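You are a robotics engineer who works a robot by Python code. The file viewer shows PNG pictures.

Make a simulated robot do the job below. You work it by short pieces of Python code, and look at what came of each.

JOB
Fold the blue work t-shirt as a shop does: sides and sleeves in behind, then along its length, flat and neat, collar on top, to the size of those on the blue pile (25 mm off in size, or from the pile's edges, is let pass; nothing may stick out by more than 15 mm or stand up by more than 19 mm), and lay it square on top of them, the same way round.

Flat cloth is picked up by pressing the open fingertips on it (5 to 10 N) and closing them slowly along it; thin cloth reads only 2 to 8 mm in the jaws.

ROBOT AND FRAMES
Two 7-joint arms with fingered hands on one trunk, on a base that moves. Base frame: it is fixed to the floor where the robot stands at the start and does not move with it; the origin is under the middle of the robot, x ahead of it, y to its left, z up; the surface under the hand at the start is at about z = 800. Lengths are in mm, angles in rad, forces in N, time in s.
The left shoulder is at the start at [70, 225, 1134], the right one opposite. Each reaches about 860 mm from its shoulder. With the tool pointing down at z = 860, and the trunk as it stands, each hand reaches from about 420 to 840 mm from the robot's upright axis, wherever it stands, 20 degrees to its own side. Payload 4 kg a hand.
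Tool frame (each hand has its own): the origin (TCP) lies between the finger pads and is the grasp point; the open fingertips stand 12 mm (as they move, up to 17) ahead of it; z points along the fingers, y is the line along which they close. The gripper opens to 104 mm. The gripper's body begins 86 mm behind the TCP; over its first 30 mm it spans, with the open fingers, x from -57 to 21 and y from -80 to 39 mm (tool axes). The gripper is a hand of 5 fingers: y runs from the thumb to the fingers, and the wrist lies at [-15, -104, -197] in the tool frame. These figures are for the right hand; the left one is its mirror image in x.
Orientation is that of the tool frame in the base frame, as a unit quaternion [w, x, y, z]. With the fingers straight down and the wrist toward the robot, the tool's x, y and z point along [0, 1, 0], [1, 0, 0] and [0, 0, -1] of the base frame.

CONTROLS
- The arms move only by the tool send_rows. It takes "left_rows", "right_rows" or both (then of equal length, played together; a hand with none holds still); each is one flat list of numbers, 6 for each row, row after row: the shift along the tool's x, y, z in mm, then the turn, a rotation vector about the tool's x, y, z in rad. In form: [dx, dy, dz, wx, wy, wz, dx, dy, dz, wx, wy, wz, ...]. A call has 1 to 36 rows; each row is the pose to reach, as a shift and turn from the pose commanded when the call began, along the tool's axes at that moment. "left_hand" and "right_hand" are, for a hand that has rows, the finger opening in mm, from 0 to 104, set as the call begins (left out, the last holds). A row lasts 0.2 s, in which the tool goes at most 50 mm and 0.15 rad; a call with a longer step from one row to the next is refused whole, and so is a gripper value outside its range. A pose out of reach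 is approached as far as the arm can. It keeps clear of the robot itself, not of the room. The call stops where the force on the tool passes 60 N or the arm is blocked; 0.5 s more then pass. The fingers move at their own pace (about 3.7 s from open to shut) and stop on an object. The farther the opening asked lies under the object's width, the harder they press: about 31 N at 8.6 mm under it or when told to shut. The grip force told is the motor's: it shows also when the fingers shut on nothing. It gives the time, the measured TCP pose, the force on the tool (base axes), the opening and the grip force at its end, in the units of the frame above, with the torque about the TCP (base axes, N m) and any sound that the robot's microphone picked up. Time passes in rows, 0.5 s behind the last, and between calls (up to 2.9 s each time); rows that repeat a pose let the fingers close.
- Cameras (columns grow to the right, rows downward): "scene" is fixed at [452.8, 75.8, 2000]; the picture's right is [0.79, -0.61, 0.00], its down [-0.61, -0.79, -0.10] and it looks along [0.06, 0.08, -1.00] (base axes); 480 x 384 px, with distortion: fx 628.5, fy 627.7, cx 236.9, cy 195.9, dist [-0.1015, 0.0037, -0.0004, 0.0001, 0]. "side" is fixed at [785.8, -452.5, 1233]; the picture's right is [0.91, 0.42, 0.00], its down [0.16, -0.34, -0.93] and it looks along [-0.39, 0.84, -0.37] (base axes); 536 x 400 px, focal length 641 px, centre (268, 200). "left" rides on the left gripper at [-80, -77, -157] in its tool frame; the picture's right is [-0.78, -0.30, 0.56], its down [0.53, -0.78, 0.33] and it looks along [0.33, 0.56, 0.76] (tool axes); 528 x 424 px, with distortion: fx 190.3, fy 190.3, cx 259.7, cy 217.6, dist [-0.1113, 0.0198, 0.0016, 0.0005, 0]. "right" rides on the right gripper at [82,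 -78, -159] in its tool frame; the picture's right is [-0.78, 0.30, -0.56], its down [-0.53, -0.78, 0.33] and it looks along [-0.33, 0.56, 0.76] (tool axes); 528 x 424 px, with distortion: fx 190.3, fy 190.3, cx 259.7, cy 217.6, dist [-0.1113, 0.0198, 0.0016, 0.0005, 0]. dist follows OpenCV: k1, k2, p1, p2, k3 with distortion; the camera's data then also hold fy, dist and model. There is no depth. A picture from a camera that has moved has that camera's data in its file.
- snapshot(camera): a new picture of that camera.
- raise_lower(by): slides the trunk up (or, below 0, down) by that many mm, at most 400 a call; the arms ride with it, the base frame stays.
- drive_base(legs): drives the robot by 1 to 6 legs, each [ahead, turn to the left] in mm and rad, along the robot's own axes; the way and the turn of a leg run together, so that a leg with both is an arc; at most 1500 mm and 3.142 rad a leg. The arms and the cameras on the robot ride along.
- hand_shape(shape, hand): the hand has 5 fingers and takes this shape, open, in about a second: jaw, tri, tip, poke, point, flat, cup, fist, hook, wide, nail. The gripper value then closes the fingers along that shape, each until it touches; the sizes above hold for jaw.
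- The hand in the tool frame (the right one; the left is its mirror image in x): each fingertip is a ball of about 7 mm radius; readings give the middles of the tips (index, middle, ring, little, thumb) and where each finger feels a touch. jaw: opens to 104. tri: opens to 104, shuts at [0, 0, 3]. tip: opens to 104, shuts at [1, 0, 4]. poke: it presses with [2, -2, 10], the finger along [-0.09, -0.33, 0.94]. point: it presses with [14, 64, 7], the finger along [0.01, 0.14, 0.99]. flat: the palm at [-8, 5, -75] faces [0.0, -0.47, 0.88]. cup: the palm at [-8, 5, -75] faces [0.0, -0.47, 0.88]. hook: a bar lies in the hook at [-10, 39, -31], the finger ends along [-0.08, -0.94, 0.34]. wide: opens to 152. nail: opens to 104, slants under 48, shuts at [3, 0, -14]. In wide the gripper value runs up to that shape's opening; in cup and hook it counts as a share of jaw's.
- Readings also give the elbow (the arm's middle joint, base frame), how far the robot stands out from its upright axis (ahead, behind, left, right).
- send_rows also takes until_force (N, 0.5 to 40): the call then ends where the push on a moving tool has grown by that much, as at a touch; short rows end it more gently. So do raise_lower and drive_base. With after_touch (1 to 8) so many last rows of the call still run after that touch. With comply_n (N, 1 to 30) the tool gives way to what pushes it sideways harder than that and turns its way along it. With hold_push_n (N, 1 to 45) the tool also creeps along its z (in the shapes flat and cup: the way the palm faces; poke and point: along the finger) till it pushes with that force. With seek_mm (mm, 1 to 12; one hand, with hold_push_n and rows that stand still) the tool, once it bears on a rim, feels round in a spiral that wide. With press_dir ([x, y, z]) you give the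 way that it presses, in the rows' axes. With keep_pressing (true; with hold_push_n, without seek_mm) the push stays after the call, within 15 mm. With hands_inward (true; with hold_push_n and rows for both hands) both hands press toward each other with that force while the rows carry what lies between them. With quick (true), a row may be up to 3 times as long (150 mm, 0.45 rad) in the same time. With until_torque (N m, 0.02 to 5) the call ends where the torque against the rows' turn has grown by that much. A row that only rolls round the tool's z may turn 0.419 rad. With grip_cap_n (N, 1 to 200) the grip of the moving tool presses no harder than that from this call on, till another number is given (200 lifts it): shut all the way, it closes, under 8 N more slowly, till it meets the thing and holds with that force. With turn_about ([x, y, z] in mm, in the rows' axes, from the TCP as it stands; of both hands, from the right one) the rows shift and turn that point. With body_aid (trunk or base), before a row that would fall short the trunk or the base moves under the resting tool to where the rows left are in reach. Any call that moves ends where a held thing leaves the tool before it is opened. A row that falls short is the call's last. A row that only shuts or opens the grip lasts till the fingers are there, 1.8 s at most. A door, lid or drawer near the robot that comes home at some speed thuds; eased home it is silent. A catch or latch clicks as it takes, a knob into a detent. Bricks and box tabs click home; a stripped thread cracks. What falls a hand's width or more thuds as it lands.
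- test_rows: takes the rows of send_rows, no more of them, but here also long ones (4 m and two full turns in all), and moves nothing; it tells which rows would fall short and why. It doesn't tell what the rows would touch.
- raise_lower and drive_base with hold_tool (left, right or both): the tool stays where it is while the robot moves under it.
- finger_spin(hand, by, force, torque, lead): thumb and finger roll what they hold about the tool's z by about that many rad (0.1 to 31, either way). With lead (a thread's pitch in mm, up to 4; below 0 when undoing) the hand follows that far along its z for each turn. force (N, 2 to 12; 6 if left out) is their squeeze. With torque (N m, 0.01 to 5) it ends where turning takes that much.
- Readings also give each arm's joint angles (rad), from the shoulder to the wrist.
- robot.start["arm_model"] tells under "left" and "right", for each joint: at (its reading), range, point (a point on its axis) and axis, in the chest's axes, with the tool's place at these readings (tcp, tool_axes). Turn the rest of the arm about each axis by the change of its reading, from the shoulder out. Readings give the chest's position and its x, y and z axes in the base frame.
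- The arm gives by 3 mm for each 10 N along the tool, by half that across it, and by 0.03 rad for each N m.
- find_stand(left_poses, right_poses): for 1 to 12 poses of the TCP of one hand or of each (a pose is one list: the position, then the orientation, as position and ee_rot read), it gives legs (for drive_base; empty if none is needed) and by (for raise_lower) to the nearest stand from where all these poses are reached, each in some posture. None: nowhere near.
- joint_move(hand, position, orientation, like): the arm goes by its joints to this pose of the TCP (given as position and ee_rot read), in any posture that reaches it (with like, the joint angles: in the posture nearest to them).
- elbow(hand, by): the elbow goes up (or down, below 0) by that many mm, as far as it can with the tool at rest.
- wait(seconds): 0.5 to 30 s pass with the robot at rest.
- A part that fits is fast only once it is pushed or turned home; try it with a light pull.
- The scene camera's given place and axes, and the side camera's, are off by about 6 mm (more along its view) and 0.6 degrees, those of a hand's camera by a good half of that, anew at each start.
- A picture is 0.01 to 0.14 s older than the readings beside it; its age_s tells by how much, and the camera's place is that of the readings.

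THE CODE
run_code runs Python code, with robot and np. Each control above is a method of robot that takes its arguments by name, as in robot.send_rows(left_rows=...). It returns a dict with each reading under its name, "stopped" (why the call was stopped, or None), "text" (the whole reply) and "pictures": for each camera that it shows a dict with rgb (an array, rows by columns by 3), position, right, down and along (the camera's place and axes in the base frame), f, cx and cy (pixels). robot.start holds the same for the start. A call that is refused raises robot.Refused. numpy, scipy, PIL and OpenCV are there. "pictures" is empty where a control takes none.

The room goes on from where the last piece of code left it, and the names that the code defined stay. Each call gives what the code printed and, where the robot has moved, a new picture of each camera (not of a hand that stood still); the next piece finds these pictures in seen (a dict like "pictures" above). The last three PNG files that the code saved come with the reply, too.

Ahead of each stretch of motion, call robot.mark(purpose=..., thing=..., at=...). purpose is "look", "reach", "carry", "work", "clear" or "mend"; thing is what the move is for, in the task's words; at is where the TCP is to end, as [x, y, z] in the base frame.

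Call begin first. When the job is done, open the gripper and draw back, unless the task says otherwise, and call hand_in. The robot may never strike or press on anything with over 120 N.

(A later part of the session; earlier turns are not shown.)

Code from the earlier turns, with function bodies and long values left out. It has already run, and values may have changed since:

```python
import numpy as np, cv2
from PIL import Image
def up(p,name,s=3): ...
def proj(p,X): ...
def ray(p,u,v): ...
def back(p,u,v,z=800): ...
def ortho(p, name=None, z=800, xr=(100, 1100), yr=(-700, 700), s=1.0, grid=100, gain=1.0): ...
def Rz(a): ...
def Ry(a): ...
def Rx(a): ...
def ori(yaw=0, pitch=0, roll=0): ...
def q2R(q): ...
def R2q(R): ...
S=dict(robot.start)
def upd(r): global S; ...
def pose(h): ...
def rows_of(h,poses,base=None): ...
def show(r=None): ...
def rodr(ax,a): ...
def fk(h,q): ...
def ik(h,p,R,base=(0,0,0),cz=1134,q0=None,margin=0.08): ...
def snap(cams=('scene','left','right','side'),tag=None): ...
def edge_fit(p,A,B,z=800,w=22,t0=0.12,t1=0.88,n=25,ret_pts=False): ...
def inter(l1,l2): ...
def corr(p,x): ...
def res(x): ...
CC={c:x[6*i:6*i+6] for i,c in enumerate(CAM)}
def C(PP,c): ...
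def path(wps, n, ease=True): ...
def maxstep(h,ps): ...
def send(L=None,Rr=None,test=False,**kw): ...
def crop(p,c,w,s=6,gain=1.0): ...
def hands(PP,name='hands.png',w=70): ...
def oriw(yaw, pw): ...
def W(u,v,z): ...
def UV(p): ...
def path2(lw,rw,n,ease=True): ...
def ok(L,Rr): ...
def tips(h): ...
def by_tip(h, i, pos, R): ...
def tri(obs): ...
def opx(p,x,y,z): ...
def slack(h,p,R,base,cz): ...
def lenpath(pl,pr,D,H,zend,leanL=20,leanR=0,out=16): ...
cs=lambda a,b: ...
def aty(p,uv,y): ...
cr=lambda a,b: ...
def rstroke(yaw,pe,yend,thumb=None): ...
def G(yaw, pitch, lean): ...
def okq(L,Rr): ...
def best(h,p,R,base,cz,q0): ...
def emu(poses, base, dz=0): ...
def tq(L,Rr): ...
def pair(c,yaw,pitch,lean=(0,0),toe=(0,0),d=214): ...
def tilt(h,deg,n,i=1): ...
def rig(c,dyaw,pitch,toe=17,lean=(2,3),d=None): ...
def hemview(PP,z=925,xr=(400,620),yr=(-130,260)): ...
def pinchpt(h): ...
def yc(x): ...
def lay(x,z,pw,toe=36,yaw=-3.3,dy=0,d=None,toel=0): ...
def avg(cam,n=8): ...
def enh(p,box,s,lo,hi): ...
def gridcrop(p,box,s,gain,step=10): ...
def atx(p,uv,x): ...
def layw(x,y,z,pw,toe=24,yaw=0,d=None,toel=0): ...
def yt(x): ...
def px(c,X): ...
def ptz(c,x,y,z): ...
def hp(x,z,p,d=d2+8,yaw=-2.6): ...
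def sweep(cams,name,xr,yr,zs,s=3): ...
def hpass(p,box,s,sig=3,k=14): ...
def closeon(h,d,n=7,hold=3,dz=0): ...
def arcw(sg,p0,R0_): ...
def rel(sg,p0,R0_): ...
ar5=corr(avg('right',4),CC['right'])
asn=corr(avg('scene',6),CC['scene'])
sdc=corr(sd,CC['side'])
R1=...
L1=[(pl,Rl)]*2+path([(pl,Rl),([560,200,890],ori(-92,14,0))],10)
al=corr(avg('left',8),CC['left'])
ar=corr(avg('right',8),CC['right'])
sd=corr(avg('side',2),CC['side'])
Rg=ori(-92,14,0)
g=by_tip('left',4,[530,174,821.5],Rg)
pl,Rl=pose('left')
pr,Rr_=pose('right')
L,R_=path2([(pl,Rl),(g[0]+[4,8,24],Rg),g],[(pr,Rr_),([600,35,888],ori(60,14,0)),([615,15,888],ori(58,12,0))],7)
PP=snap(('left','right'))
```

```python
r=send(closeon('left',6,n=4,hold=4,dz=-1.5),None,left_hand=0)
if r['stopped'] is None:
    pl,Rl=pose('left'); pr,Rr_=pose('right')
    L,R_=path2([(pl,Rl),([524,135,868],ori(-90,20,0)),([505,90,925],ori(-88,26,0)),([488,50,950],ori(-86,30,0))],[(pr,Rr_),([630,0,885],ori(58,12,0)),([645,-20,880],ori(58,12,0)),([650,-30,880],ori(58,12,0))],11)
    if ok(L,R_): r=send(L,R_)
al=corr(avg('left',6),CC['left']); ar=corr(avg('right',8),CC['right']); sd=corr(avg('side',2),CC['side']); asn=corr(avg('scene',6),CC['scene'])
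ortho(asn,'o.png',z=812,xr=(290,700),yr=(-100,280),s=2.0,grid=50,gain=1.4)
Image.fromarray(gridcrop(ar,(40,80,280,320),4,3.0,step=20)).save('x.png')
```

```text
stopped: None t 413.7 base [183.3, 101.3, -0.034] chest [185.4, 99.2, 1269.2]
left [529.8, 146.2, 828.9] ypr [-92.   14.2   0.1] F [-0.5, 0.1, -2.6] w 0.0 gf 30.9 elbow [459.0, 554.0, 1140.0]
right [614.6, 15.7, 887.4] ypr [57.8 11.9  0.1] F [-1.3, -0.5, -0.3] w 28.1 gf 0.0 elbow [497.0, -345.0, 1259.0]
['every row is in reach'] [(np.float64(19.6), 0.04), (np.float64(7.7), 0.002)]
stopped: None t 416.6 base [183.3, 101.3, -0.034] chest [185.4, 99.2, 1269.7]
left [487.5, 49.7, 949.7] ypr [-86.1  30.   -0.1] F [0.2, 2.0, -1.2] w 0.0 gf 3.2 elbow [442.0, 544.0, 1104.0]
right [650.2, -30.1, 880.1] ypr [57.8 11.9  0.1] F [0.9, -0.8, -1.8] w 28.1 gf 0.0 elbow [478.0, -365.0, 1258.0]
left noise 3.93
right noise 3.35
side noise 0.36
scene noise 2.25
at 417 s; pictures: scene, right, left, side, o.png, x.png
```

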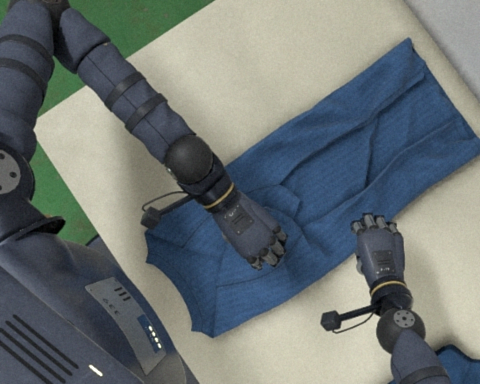

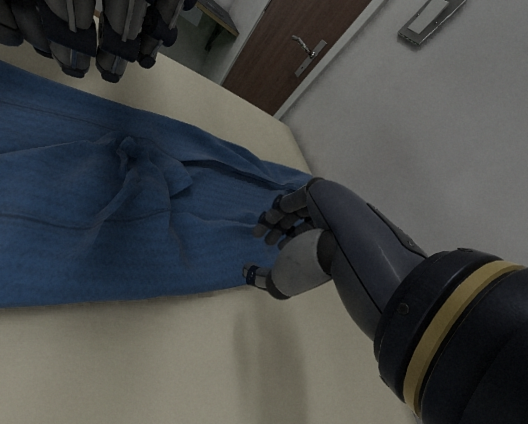

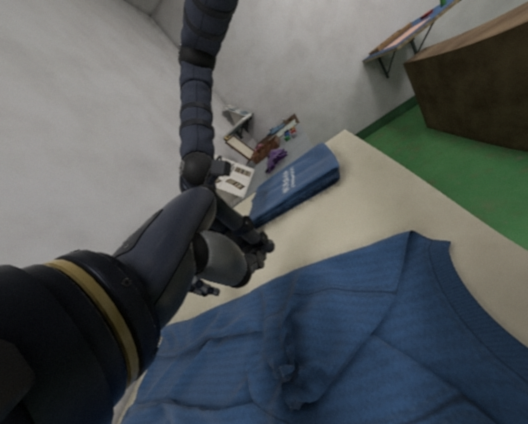

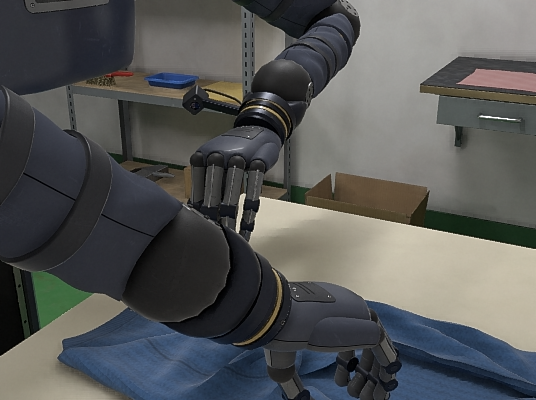

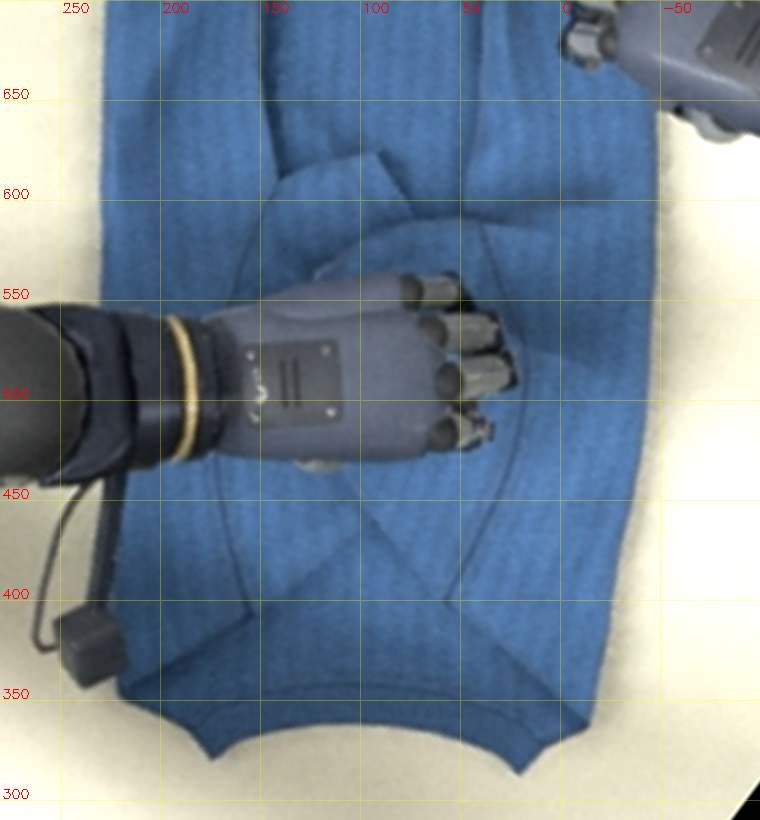

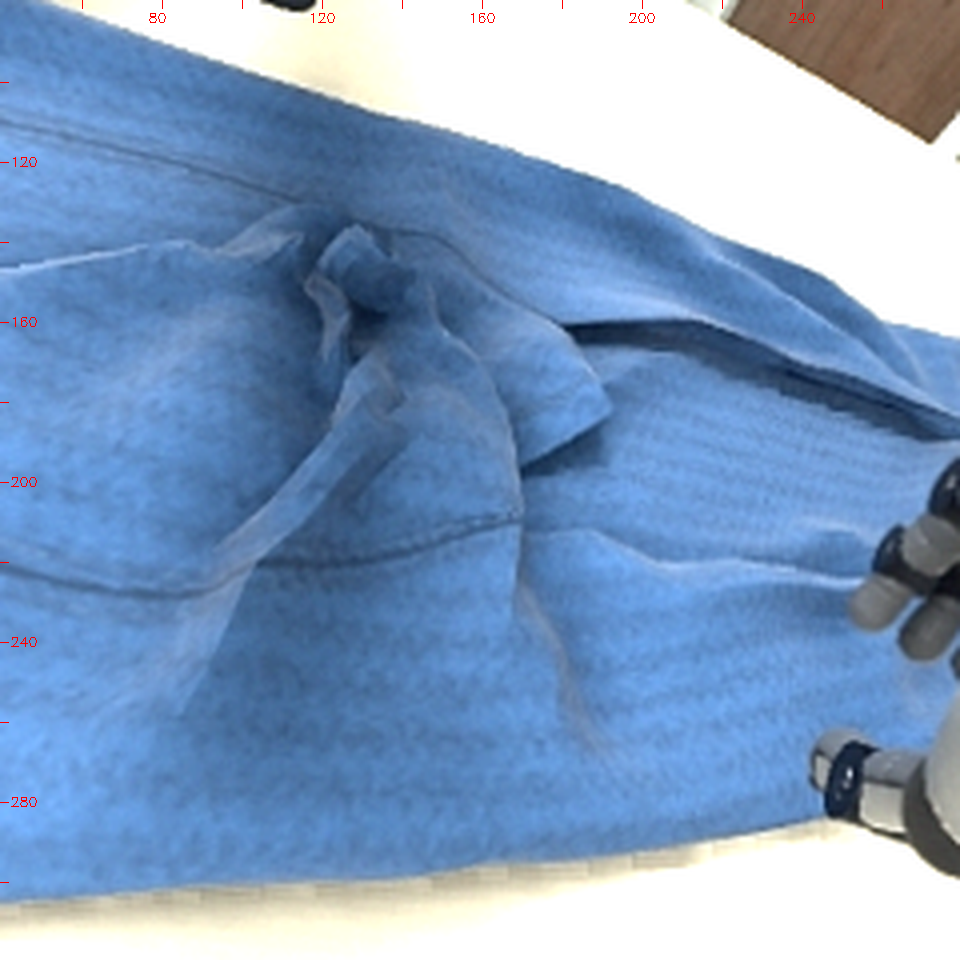

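```python
Image.fromarray(gridcrop(al,(230,320,350,424),8,2.0,step=10)).save('x.png')
Image.fromarray(np.hstack([ortho(al,None,z=820,xr=(460,620),yr=(30,190),s=5,grid=25,gain=1.9),ortho(ar,None,z=820,xr=(460,620),yr=(30,190),s=5,grid=25,gain=3.0)])).save('y.png')
```

```text
at 417 s; pictures: x.png, y.png
```

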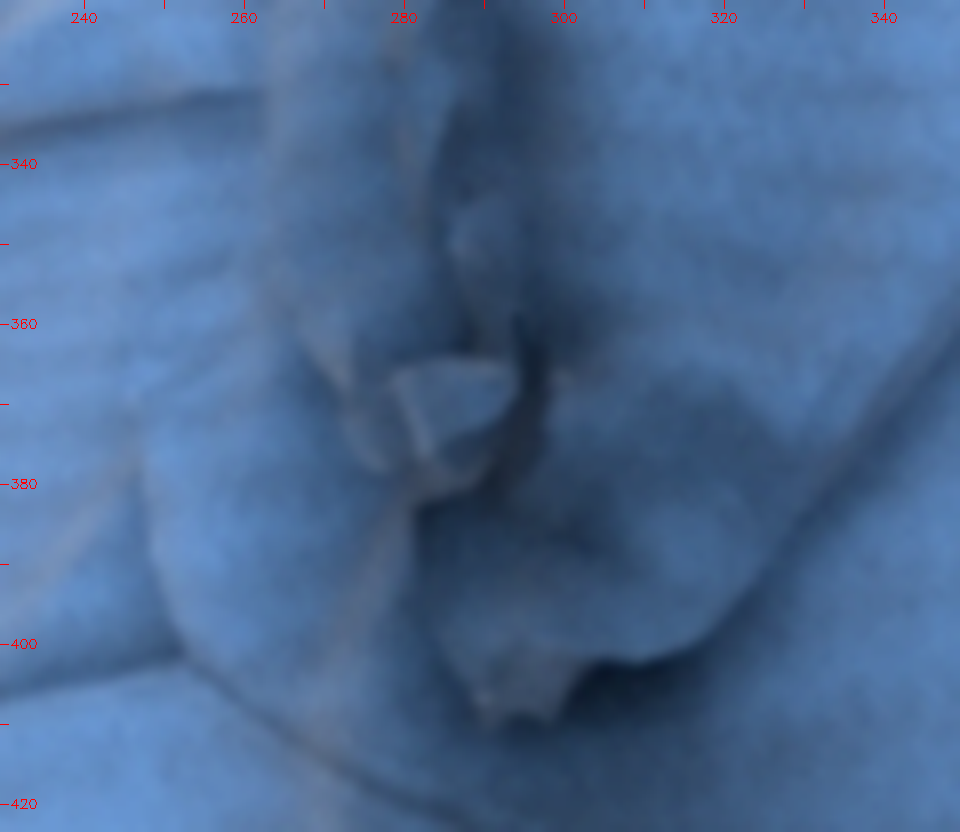

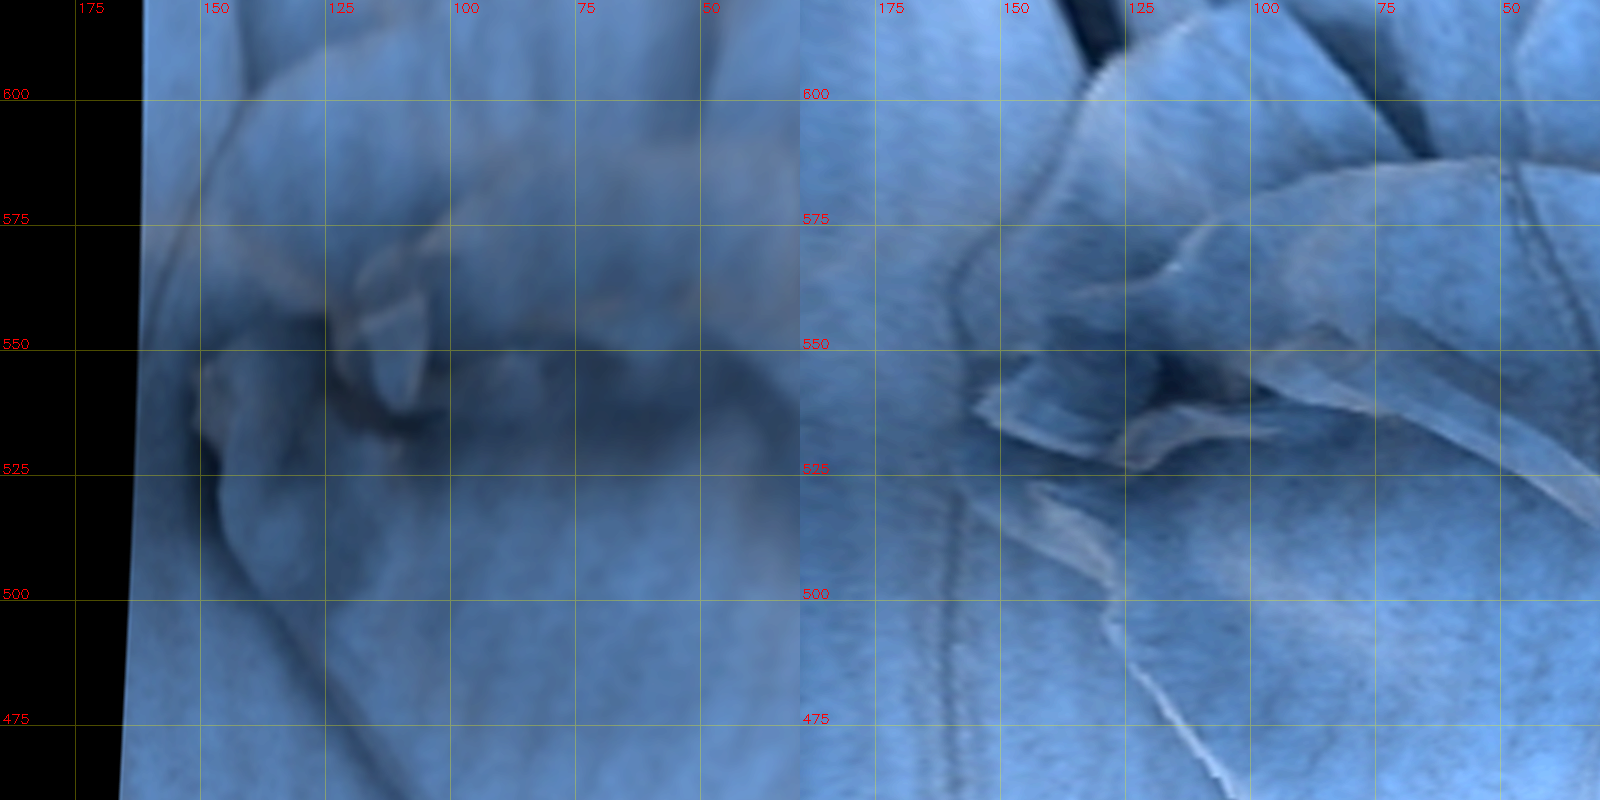

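```python
robot.mark(purpose='mend',thing='right sleeve of the blue t-shirt',at=[526,143,823])
Rg=ori(-92,7,0); g=(np.array([526,143,822.5]),Rg)
pl,Rl=pose('left')
L=path([(pl,Rl),([512,115,895],ori(-90,18,0)),(g[0]+[0,0,24],ori(-92,9,0)),g],10)
if ok(L,None): r=send(L,None,left_hand=30)
print(tips('left'))
PP=snap(('left','right')); a=np.hstack([crop(PP['left'],(280,250),50,6,1.8),crop(PP['right'],(125,150),50,6,2.9)])
r=send(closeon('left',2,n=4,hold=4,dz=-1.5),None,left_hand=0)
if r['stopped'] is None:
    pl,Rl=pose('left')
    r=send(path([(pl,Rl),(pl+[-4,-10,32],ori(-91,14,0))],5),None)
PP=snap(('left','right'))
Image.fromarray(np.vstack([a,np.hstack([crop(PP['left'],(280,260),50,6,1.8),crop(PP['right'],(125,130),50,6,2.9)])])).save('x.png')
```

```text
['every row is in reach'] [(np.float64(21.6), 0.058)]
stopped: None t 419.1 base [183.3, 101.3, -0.034] chest [185.4, 99.1, 1269.4]
left [526.2, 143.6, 823.0] ypr [-91.9   7.1   0.3] F [-1.9, 1.4, 1.3] w 30.4 gf 0.1 elbow [479.0, 540.0, 1147.0]
right [650.2, -30.0, 879.9] ypr [57.8 11.9  0.1] F [0.6, -0.7, -1.7] w 28.1 gf 0.0 elbow [478.0, -365.0, 1257.0]
[[519.7 122.  821.9]
 [535.6 120.5 822.8]
 [554.2 120.7 826.3]
 [566.6 119.1 838.1]
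 [527.  165.5 816.7]]
stopped: None t 422.2 base [183.3, 101.3, -0.034] chest [185.4, 99.3, 1269.4]
left [526.2, 141.5, 821.8] ypr [-91.9   7.2   0.3] F [-1.3, 2.2, 2.6] w 0.0 gf 30.9 elbow [479.0, 538.0, 1145.0]
right [650.1, -29.9, 880.0] ypr [57.8 11.9  0.1] F [0.6, -0.7, -1.7] w 28.1 gf 0.1 elbow [478.0, -365.0, 1258.0]
stopped: None t 423.6 base [183.3, 101.3, -0.034] chest [185.4, 99.3, 1269.4]
left [522.8, 131.6, 853.6] ypr [-91.   13.6  -0.1] F [-1.2, 0.0, -1.1] w 0.0 gf 31.4 elbow [471.0, 551.0, 1154.0]
right [650.1, -29.9, 880.1] ypr [57.8 11.9  0.1] F [0.6, -0.7, -1.8] w 28.1 gf 0.0 elbow [478.0, -365.0, 1258.0]
at 424 s; pictures: scene, left, side, x.png
```

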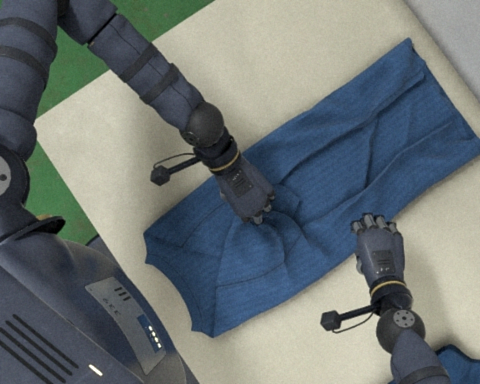

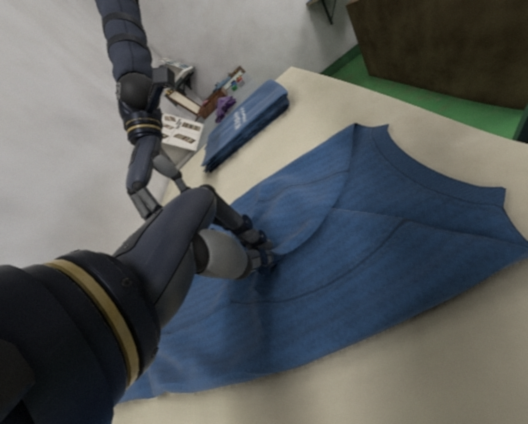

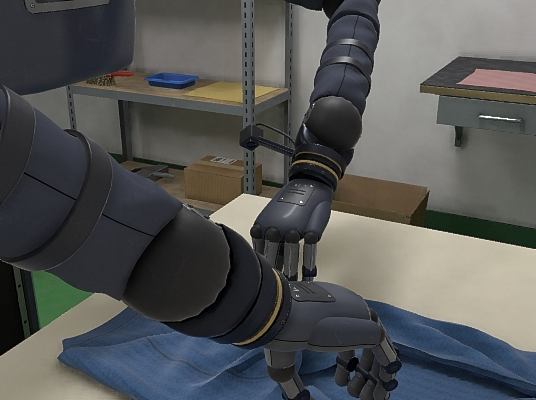

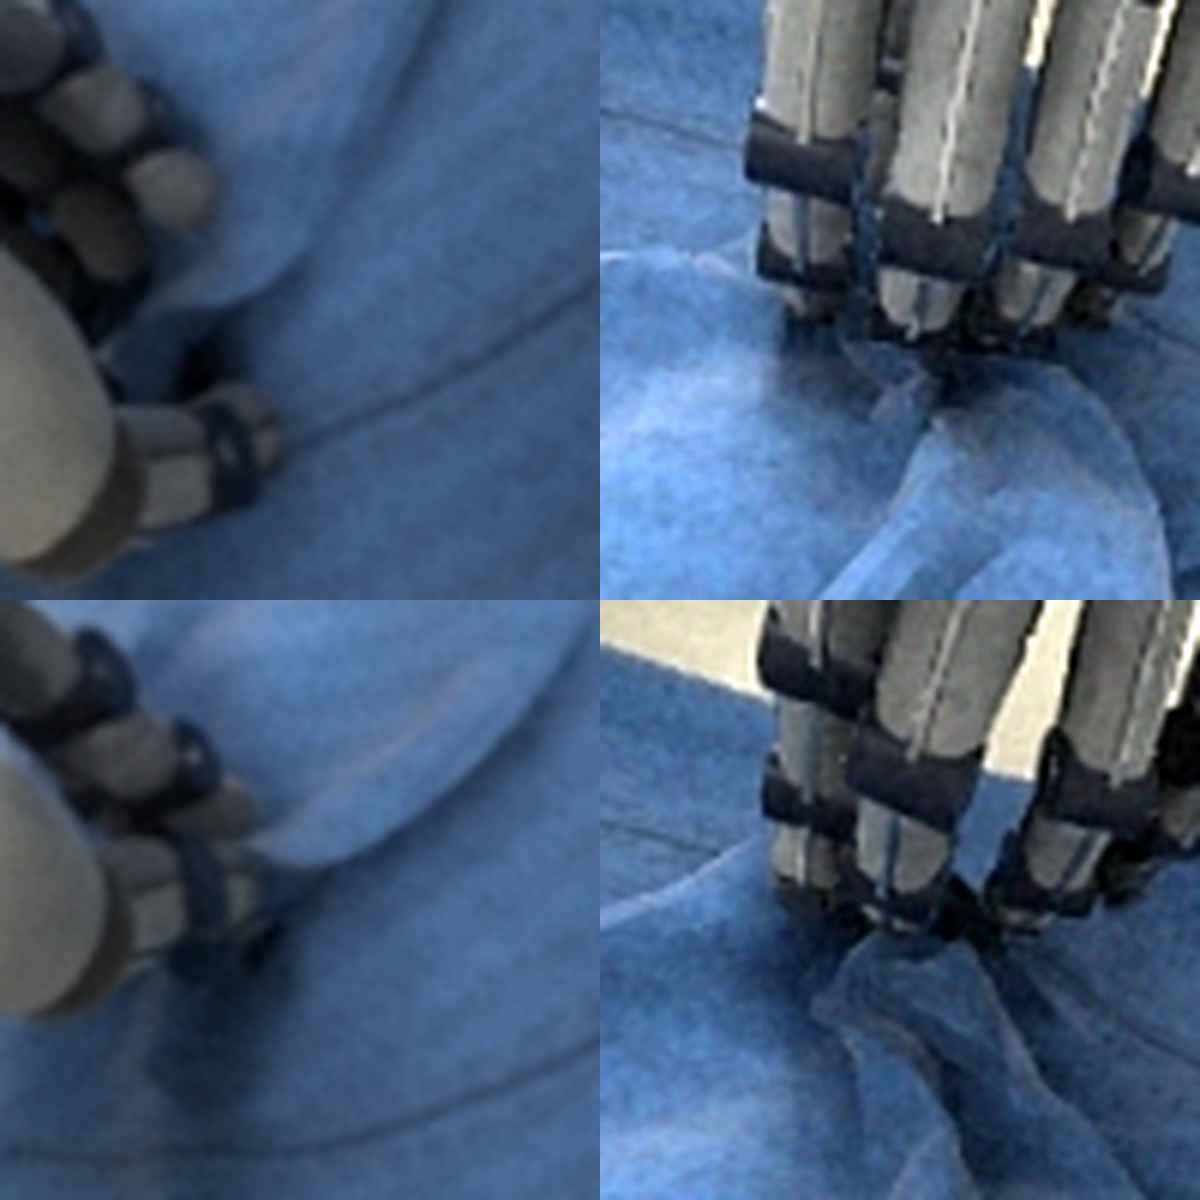

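```python
pl,Rl=pose('left')
L=path([(pl,Rl),([508,95,905],ori(-89,22,0)),([486,45,950],ori(-86,30,0))],9)
if ok(L,None): r=send(L,None)
al=corr(avg('left',6),CC['left']); ar=corr(avg('right',8),CC['right']); sd=corr(avg('side',2),CC['side']); asn=corr(avg('scene',6),CC['scene'])
ortho(asn,'o.png',z=812,xr=(290,700),yr=(-100,280),s=2.0,grid=50,gain=1.4)
Image.fromarray(gridcrop(ar,(0,40,240,280),4,3.0,step=20)).save('x.png')
Image.fromarray(gridcrop(al,(200,210,440,424),4,2.0,step=20)).save('y.png')
```

```text
['every row is in reach'] [(np.float64(18.5), 0.043)]
stopped: None t 426.0 base [183.3, 101.3, -0.034] chest [185.5, 99.2, 1269.4]
left [485.9, 44.7, 950.7] ypr [-86.2  30.2   0. ] F [-1.6, 2.7, -1.5] w 0.0 gf 31.2 elbow [443.0, 541.0, 1099.0]
right [650.2, -29.9, 880.0] ypr [57.8 11.9  0.1] F [0.6, -0.8, -1.7] w 28.1 gf 0.0 elbow [478.0, -365.0, 1258.0]
left noise 5.41
right noise 3.77
side noise 0.36
scene noise 2.26
at 426 s; pictures: scene, left, side, o.png, x.png, y.png
```

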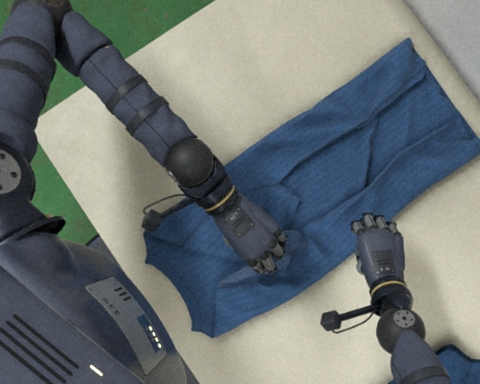

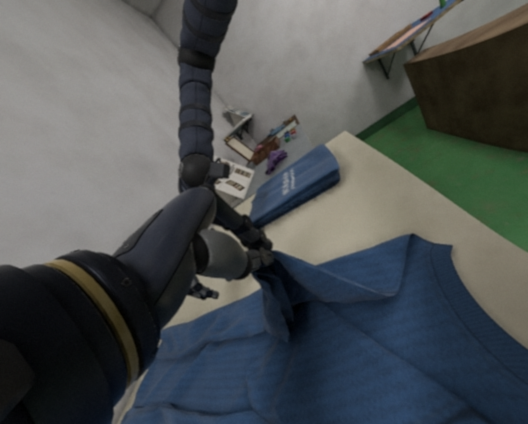

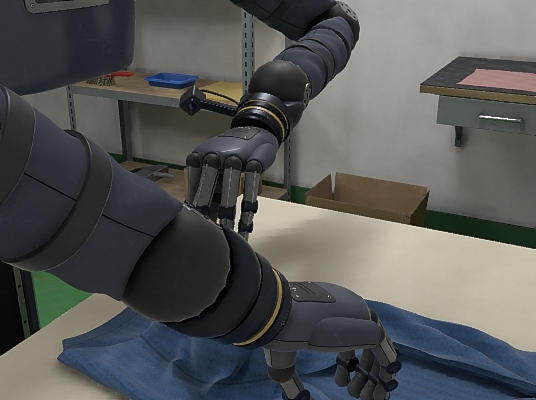

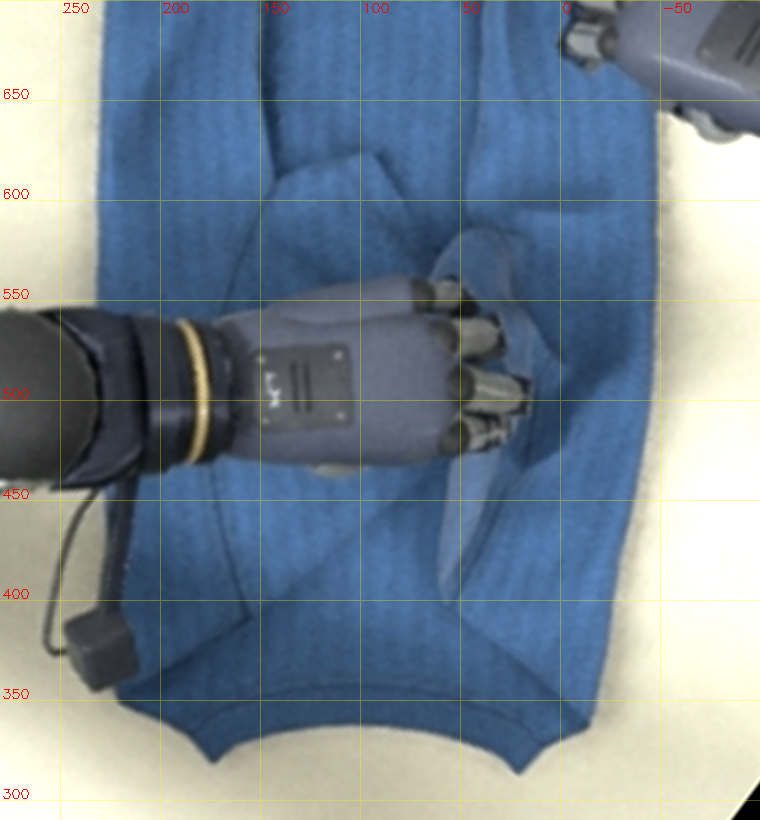

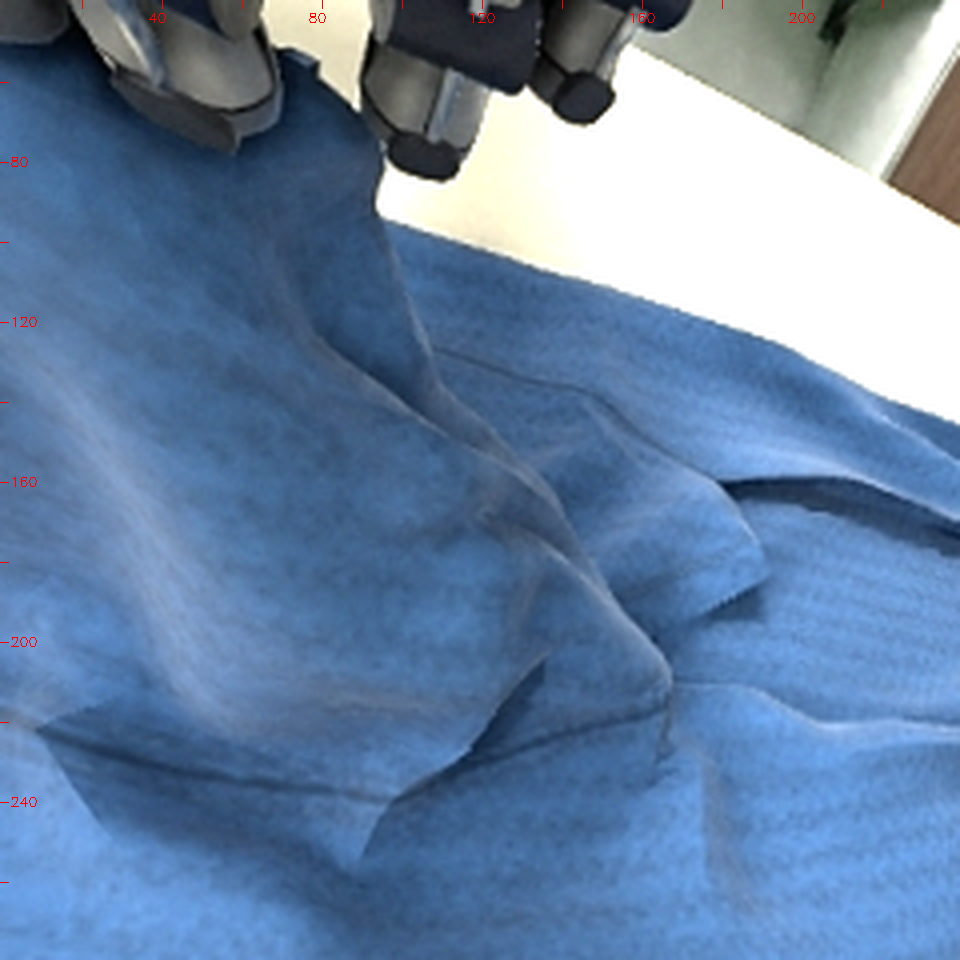

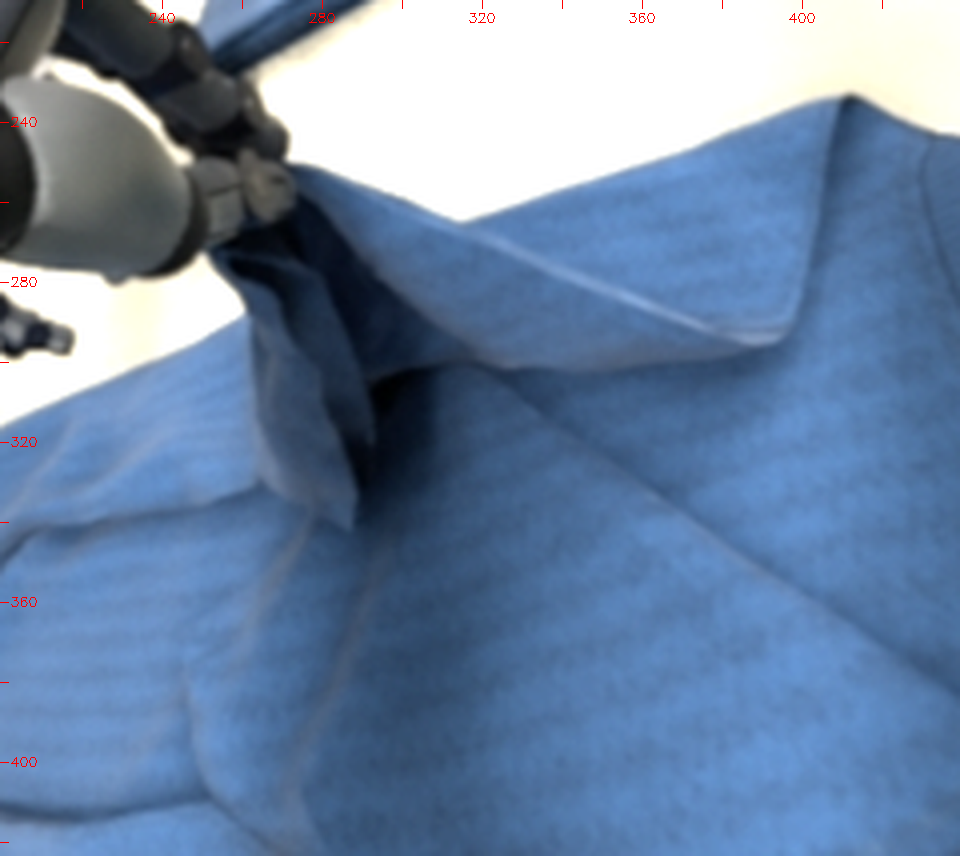

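```python
pl,Rl=pose('left'); pr,Rr_=pose('right')
L,R_=path2([(pl,Rl),([492,-10,962],ori(-84,32,0)),([505,-62,952],ori(-82,34,0))],[(pr,Rr_),([680,-90,880],ori(60,12,0)),([705,-120,880],ori(62,12,0))],9)
if ok(L,R_): r=send(L,R_)
al=corr(avg('left',6),CC['left']); ar=corr(avg('right',6),CC['right']); asn=corr(avg('scene',6),CC['scene'])
ortho(asn,'o.png',z=812,xr=(290,800),yr=(-140,280),s=1.8,grid=50,gain=1.4)
Image.fromarray(gridcrop(ar,(0,40,280,320),3,3.0,step=20)).save('x.png')
```

```text
['every row is in reach'] [(np.float64(15.2), 0.015), (np.float64(15.5), 0.01)]
stopped: None t 428.9 base [183.3, 101.3, -0.034] chest [185.4, 99.2, 1269.4]
left [505.3, -61.6, 951.5] ypr [-81.6  33.8  -0. ] F [0.6, 2.6, -0.2] w 0.0 gf 30.7 elbow [445.0, 440.0, 1021.0]
right [705.4, -119.8, 880.3] ypr [62.5 12.  -0.3] F [-1.1, -0.4, -0.4] w 28.1 gf 0.0 elbow [456.0, -385.0, 1253.0]
left noise 4.3
right noise 4.97
scene noise 2.26
at 429 s; pictures: scene, right, left, side, o.png, x.png
```

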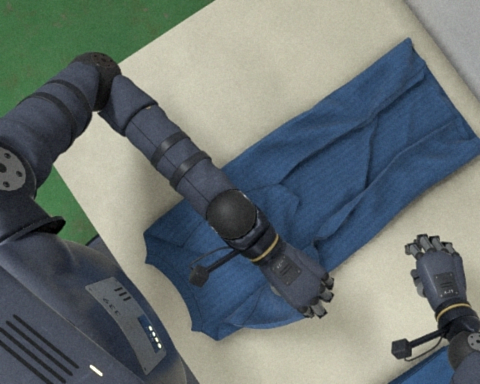

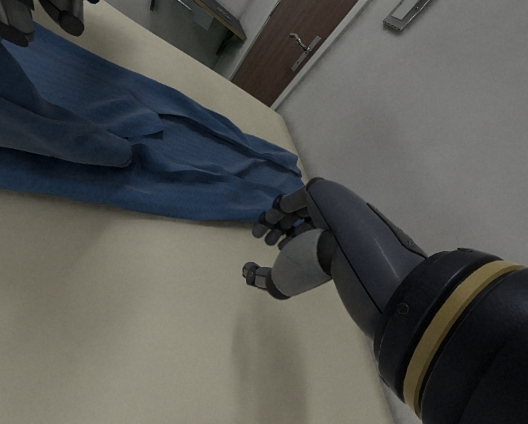

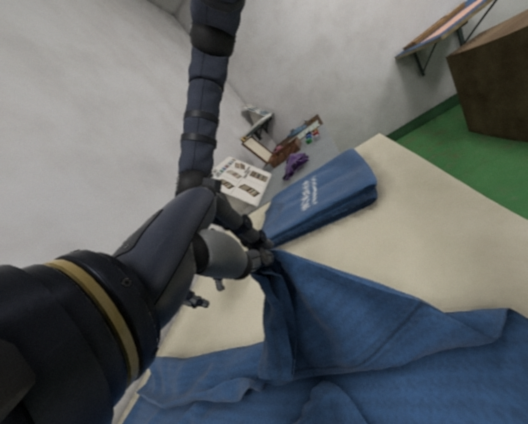

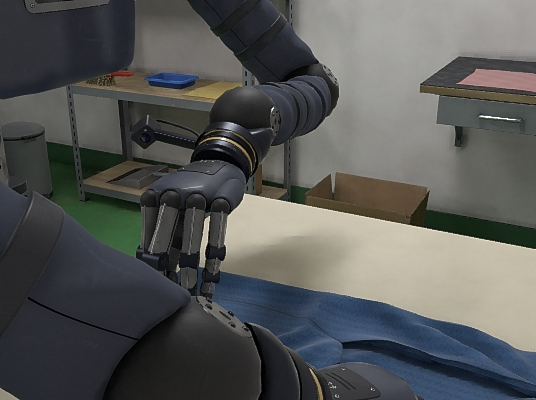

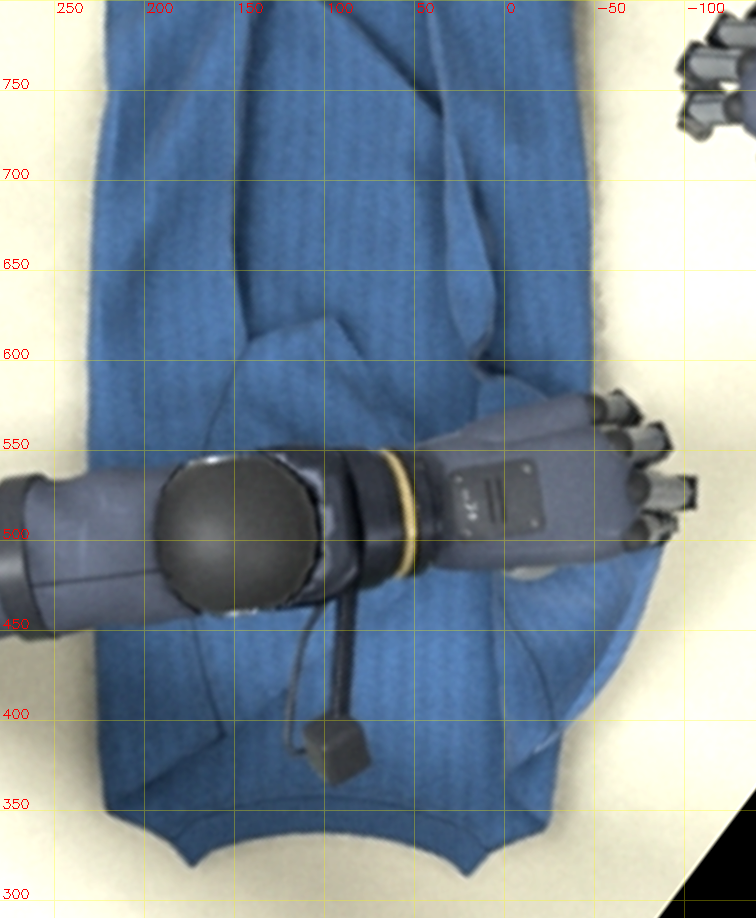

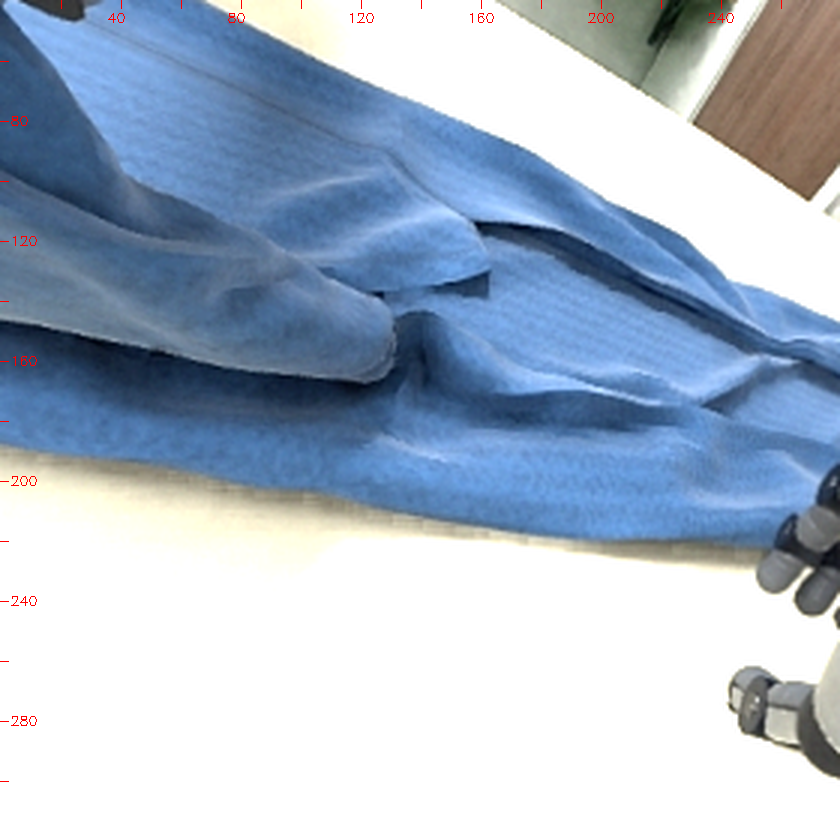

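```python
pl,Rl=pose('left'); pr,Rr_=pose('right')
L=path([(pl,Rl),([497,-88,958],ori(-82,34,0))],4)
if ok(L,None): r=send(L,None)
asn=corr(avg('scene',4),CC['scene']); a=ortho(asn,None,z=812,xr=(290,700),yr=(-140,280),s=1.6,grid=50,gain=1.4)
pl,Rl=pose('left')
L,R_=path2([(pl,Rl),([495,-10,962],ori(-84,32,0)),([497,85,920],ori(-86,28,0))],[(pr,Rr_),([690,-90,882],ori(58,12,0)),([625,10,880],ori(52,10,0))],13)
if ok(L,R_): r=send(L,R_)
al=corr(avg('left',6),CC['left']); ar=corr(avg('right',6),CC['right']); asn=corr(avg('scene',6),CC['scene'])
Image.fromarray(np.hstack([a,ortho(asn,None,z=812,xr=(290,700),yr=(-140,280),s=1.6,grid=50,gain=1.4)])).save('o.png')
Image.fromarray(np.hstack([gridcrop(al,(190,200,370,380),4,2.0,step=20),gridcrop(ar,(80,100,260,280),4,3.0,step=20)])).save('x.png')
```

```text
['every row is in reach'] [(np.float64(8.4), 0.002)]
stopped: None t 430.3 base [183.3, 101.3, -0.034] chest [185.5, 99.0, 1269.4]
left [497.0, -88.1, 958.1] ypr [-82.1  33.8  -0.1] F [0.3, 2.4, -0.5] w 0.0 gf 31.0 elbow [447.0, 413.0, 1011.0]
right [705.7, -119.9, 880.2] ypr [62.5 12.  -0.3] F [-1.2, -0.2, -0.2] w 28.1 gf 0.0 elbow [456.0, -385.0, 1253.0]
scene noise 2.14
['every row is in reach'] [(np.float64(16.9), 0.012), (np.float64(18.4), 0.018)]
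stopped: None t 433.8 base [183.3, 101.3, -0.034] chest [185.5, 99.5, 1270.2]
left [497.2, 85.4, 918.3] ypr [-86.1  28.1   0.1] F [-1.7, 1.2, -1.6] w 0.0 gf 31.0 elbow [449.0, 562.0, 1140.0]
right [624.4, 10.2, 881.0] ypr [52.  10.1  0.1] F [-1.2, -0.9, -0.6] w 28.1 gf 0.0 elbow [505.0, -336.0, 1262.0]
left noise 2.51
right noise 3.12
scene noise 2.26
at 434 s; pictures: scene, right, left, side, o.png, x.png
```

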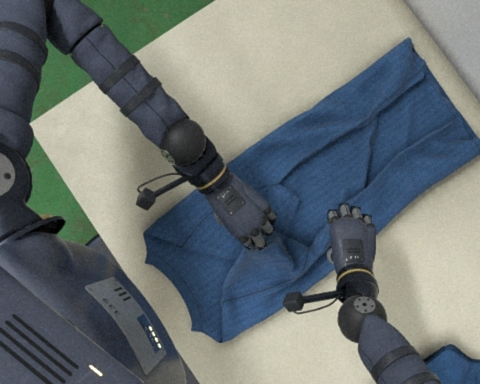

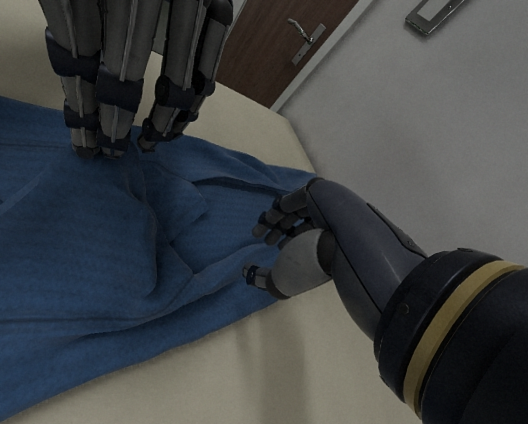

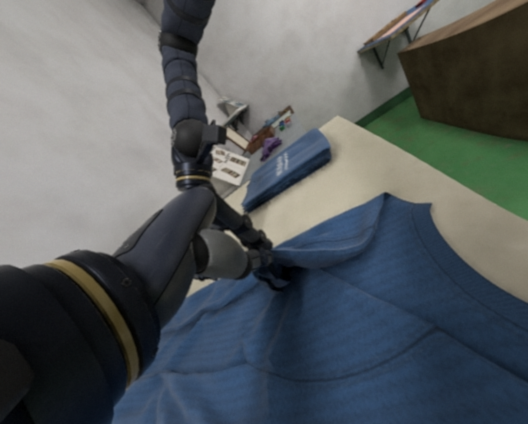

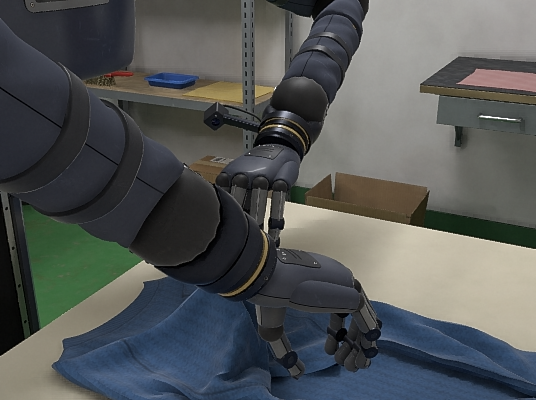

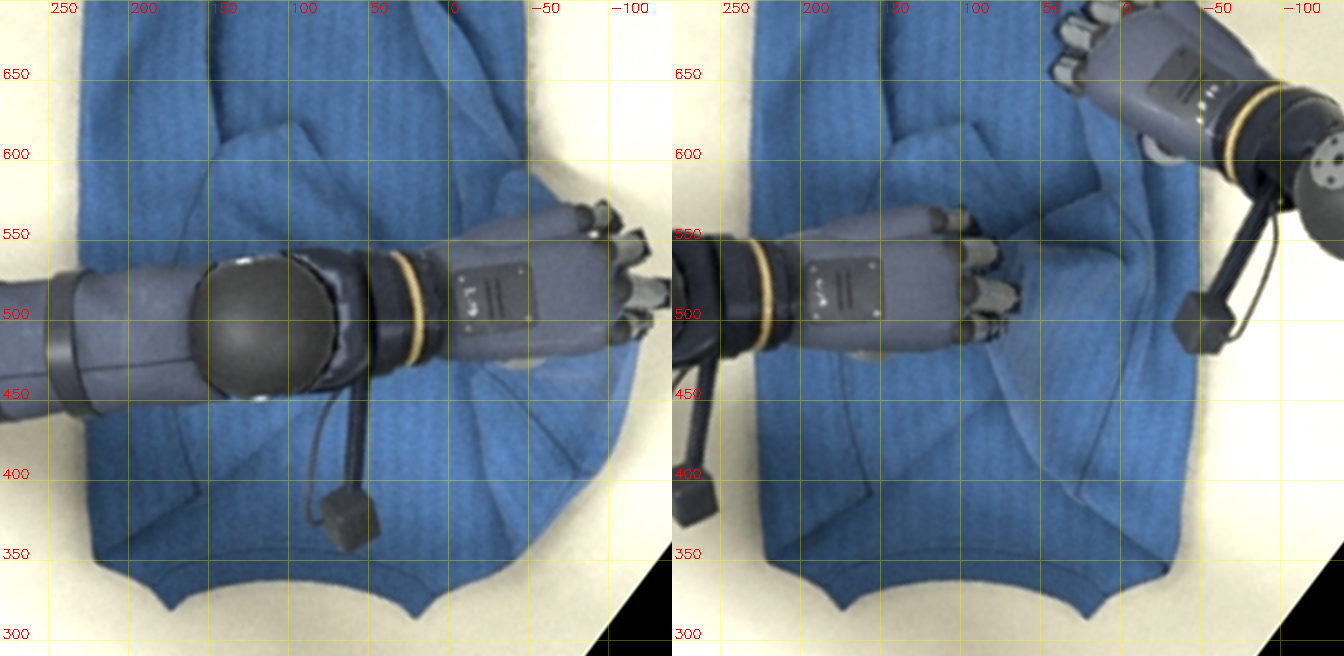

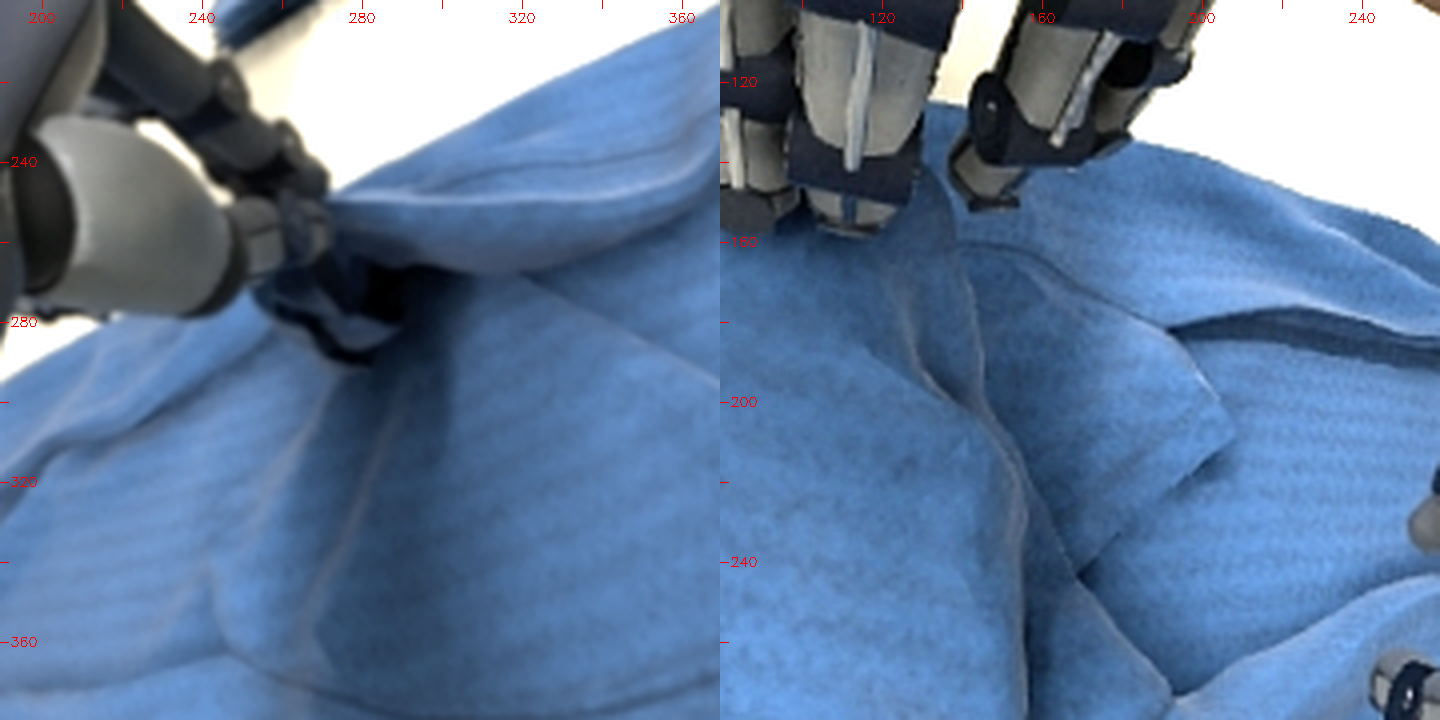

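```python
Image.fromarray(gridcrop(asn,(255,205,335,285),12,1.8)).save('y.png')
sd=corr(avg('side',2),CC['side'])
Image.fromarray(gridcrop(sd,(200,290,360,400),6,2.0)).save('z.png')
for uv in [(192,273),(169,244),(160,222),(155,235),(150,290)]:
    print(uv,[(np.round(back(ar,*uv,z)).tolist(),proj(asn,back(ar,*uv,z)).round().tolist(),proj(al,back(ar,*uv,z)).round().tolist()) for z in (812,825,840,855)])
print([ (np.round(back(al,282,290,z)).tolist(),proj(ar,back(al,282,290,z)).round().tolist()) for z in (812,825,840,855)])
```

```text
side noise 0.36
(192, 273) [([583.0, 16.0, 812.0], [307.0, 245.0], [264.0, 280.0]), ([578.0, 14.0, 825.0], [307.0, 248.0], [262.0, 274.0]), ([572.0, 11.0, 840.0], [306.0, 251.0], [259.0, 267.0]), ([565.0, 8.0, 855.0], [305.0, 254.0], [257.0, 259.0])]
(169, 244) [([564.0, 52.0, 812.0], [288.0, 236.0], [273.0, 295.0]), ([560.0, 48.0, 825.0], [288.0, 239.0], [270.0, 287.0]), ([555.0, 43.0, 840.0], [288.0, 242.0], [267.0, 278.0]), ([550.0, 37.0, 855.0], [289.0, 246.0], [263.0, 269.0])]
(160, 222) [([558.0, 80.0, 812.0], [276.0, 226.0], [276.0, 310.0]), ([554.0, 74.0, 825.0], [277.0, 229.0], [273.0, 301.0]), ([550.0, 66.0, 840.0], [278.0, 234.0], [269.0, 291.0]), ([546.0, 59.0, 855.0], [280.0, 238.0], [265.0, 280.0])]
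(155, 235) [([551.0, 64.0, 812.0], [278.0, 235.0], [280.0, 299.0]), ([547.0, 59.0, 825.0], [279.0, 238.0], [277.0, 291.0]), ([544.0, 53.0, 840.0], [280.0, 242.0], [273.0, 281.0]), ([540.0, 47.0, 855.0], [281.0, 245.0], [268.0, 271.0])]
(150, 290) [([538.0, 8.0, 812.0], [291.0, 263.0], [285.0, 266.0]), ([535.0, 6.0, 825.0], [291.0, 265.0], [282.0, 261.0]), ([533.0, 4.0, 840.0], [292.0, 267.0], [278.0, 254.0]), ([530.0, 2.0, 855.0], [292.0, 269.0], [274.0, 247.0])]
[([547.0, 51.0, 812.0], [153.0, 247.0]), ([538.0, 62.0, 825.0], [145.0, 233.0]), ([528.0, 74.0, 840.0], [135.0, 215.0]), ([518.0, 87.0, 855.0], [124.0, 195.0])]
at 434 s; pictures: y.png, z.png
```

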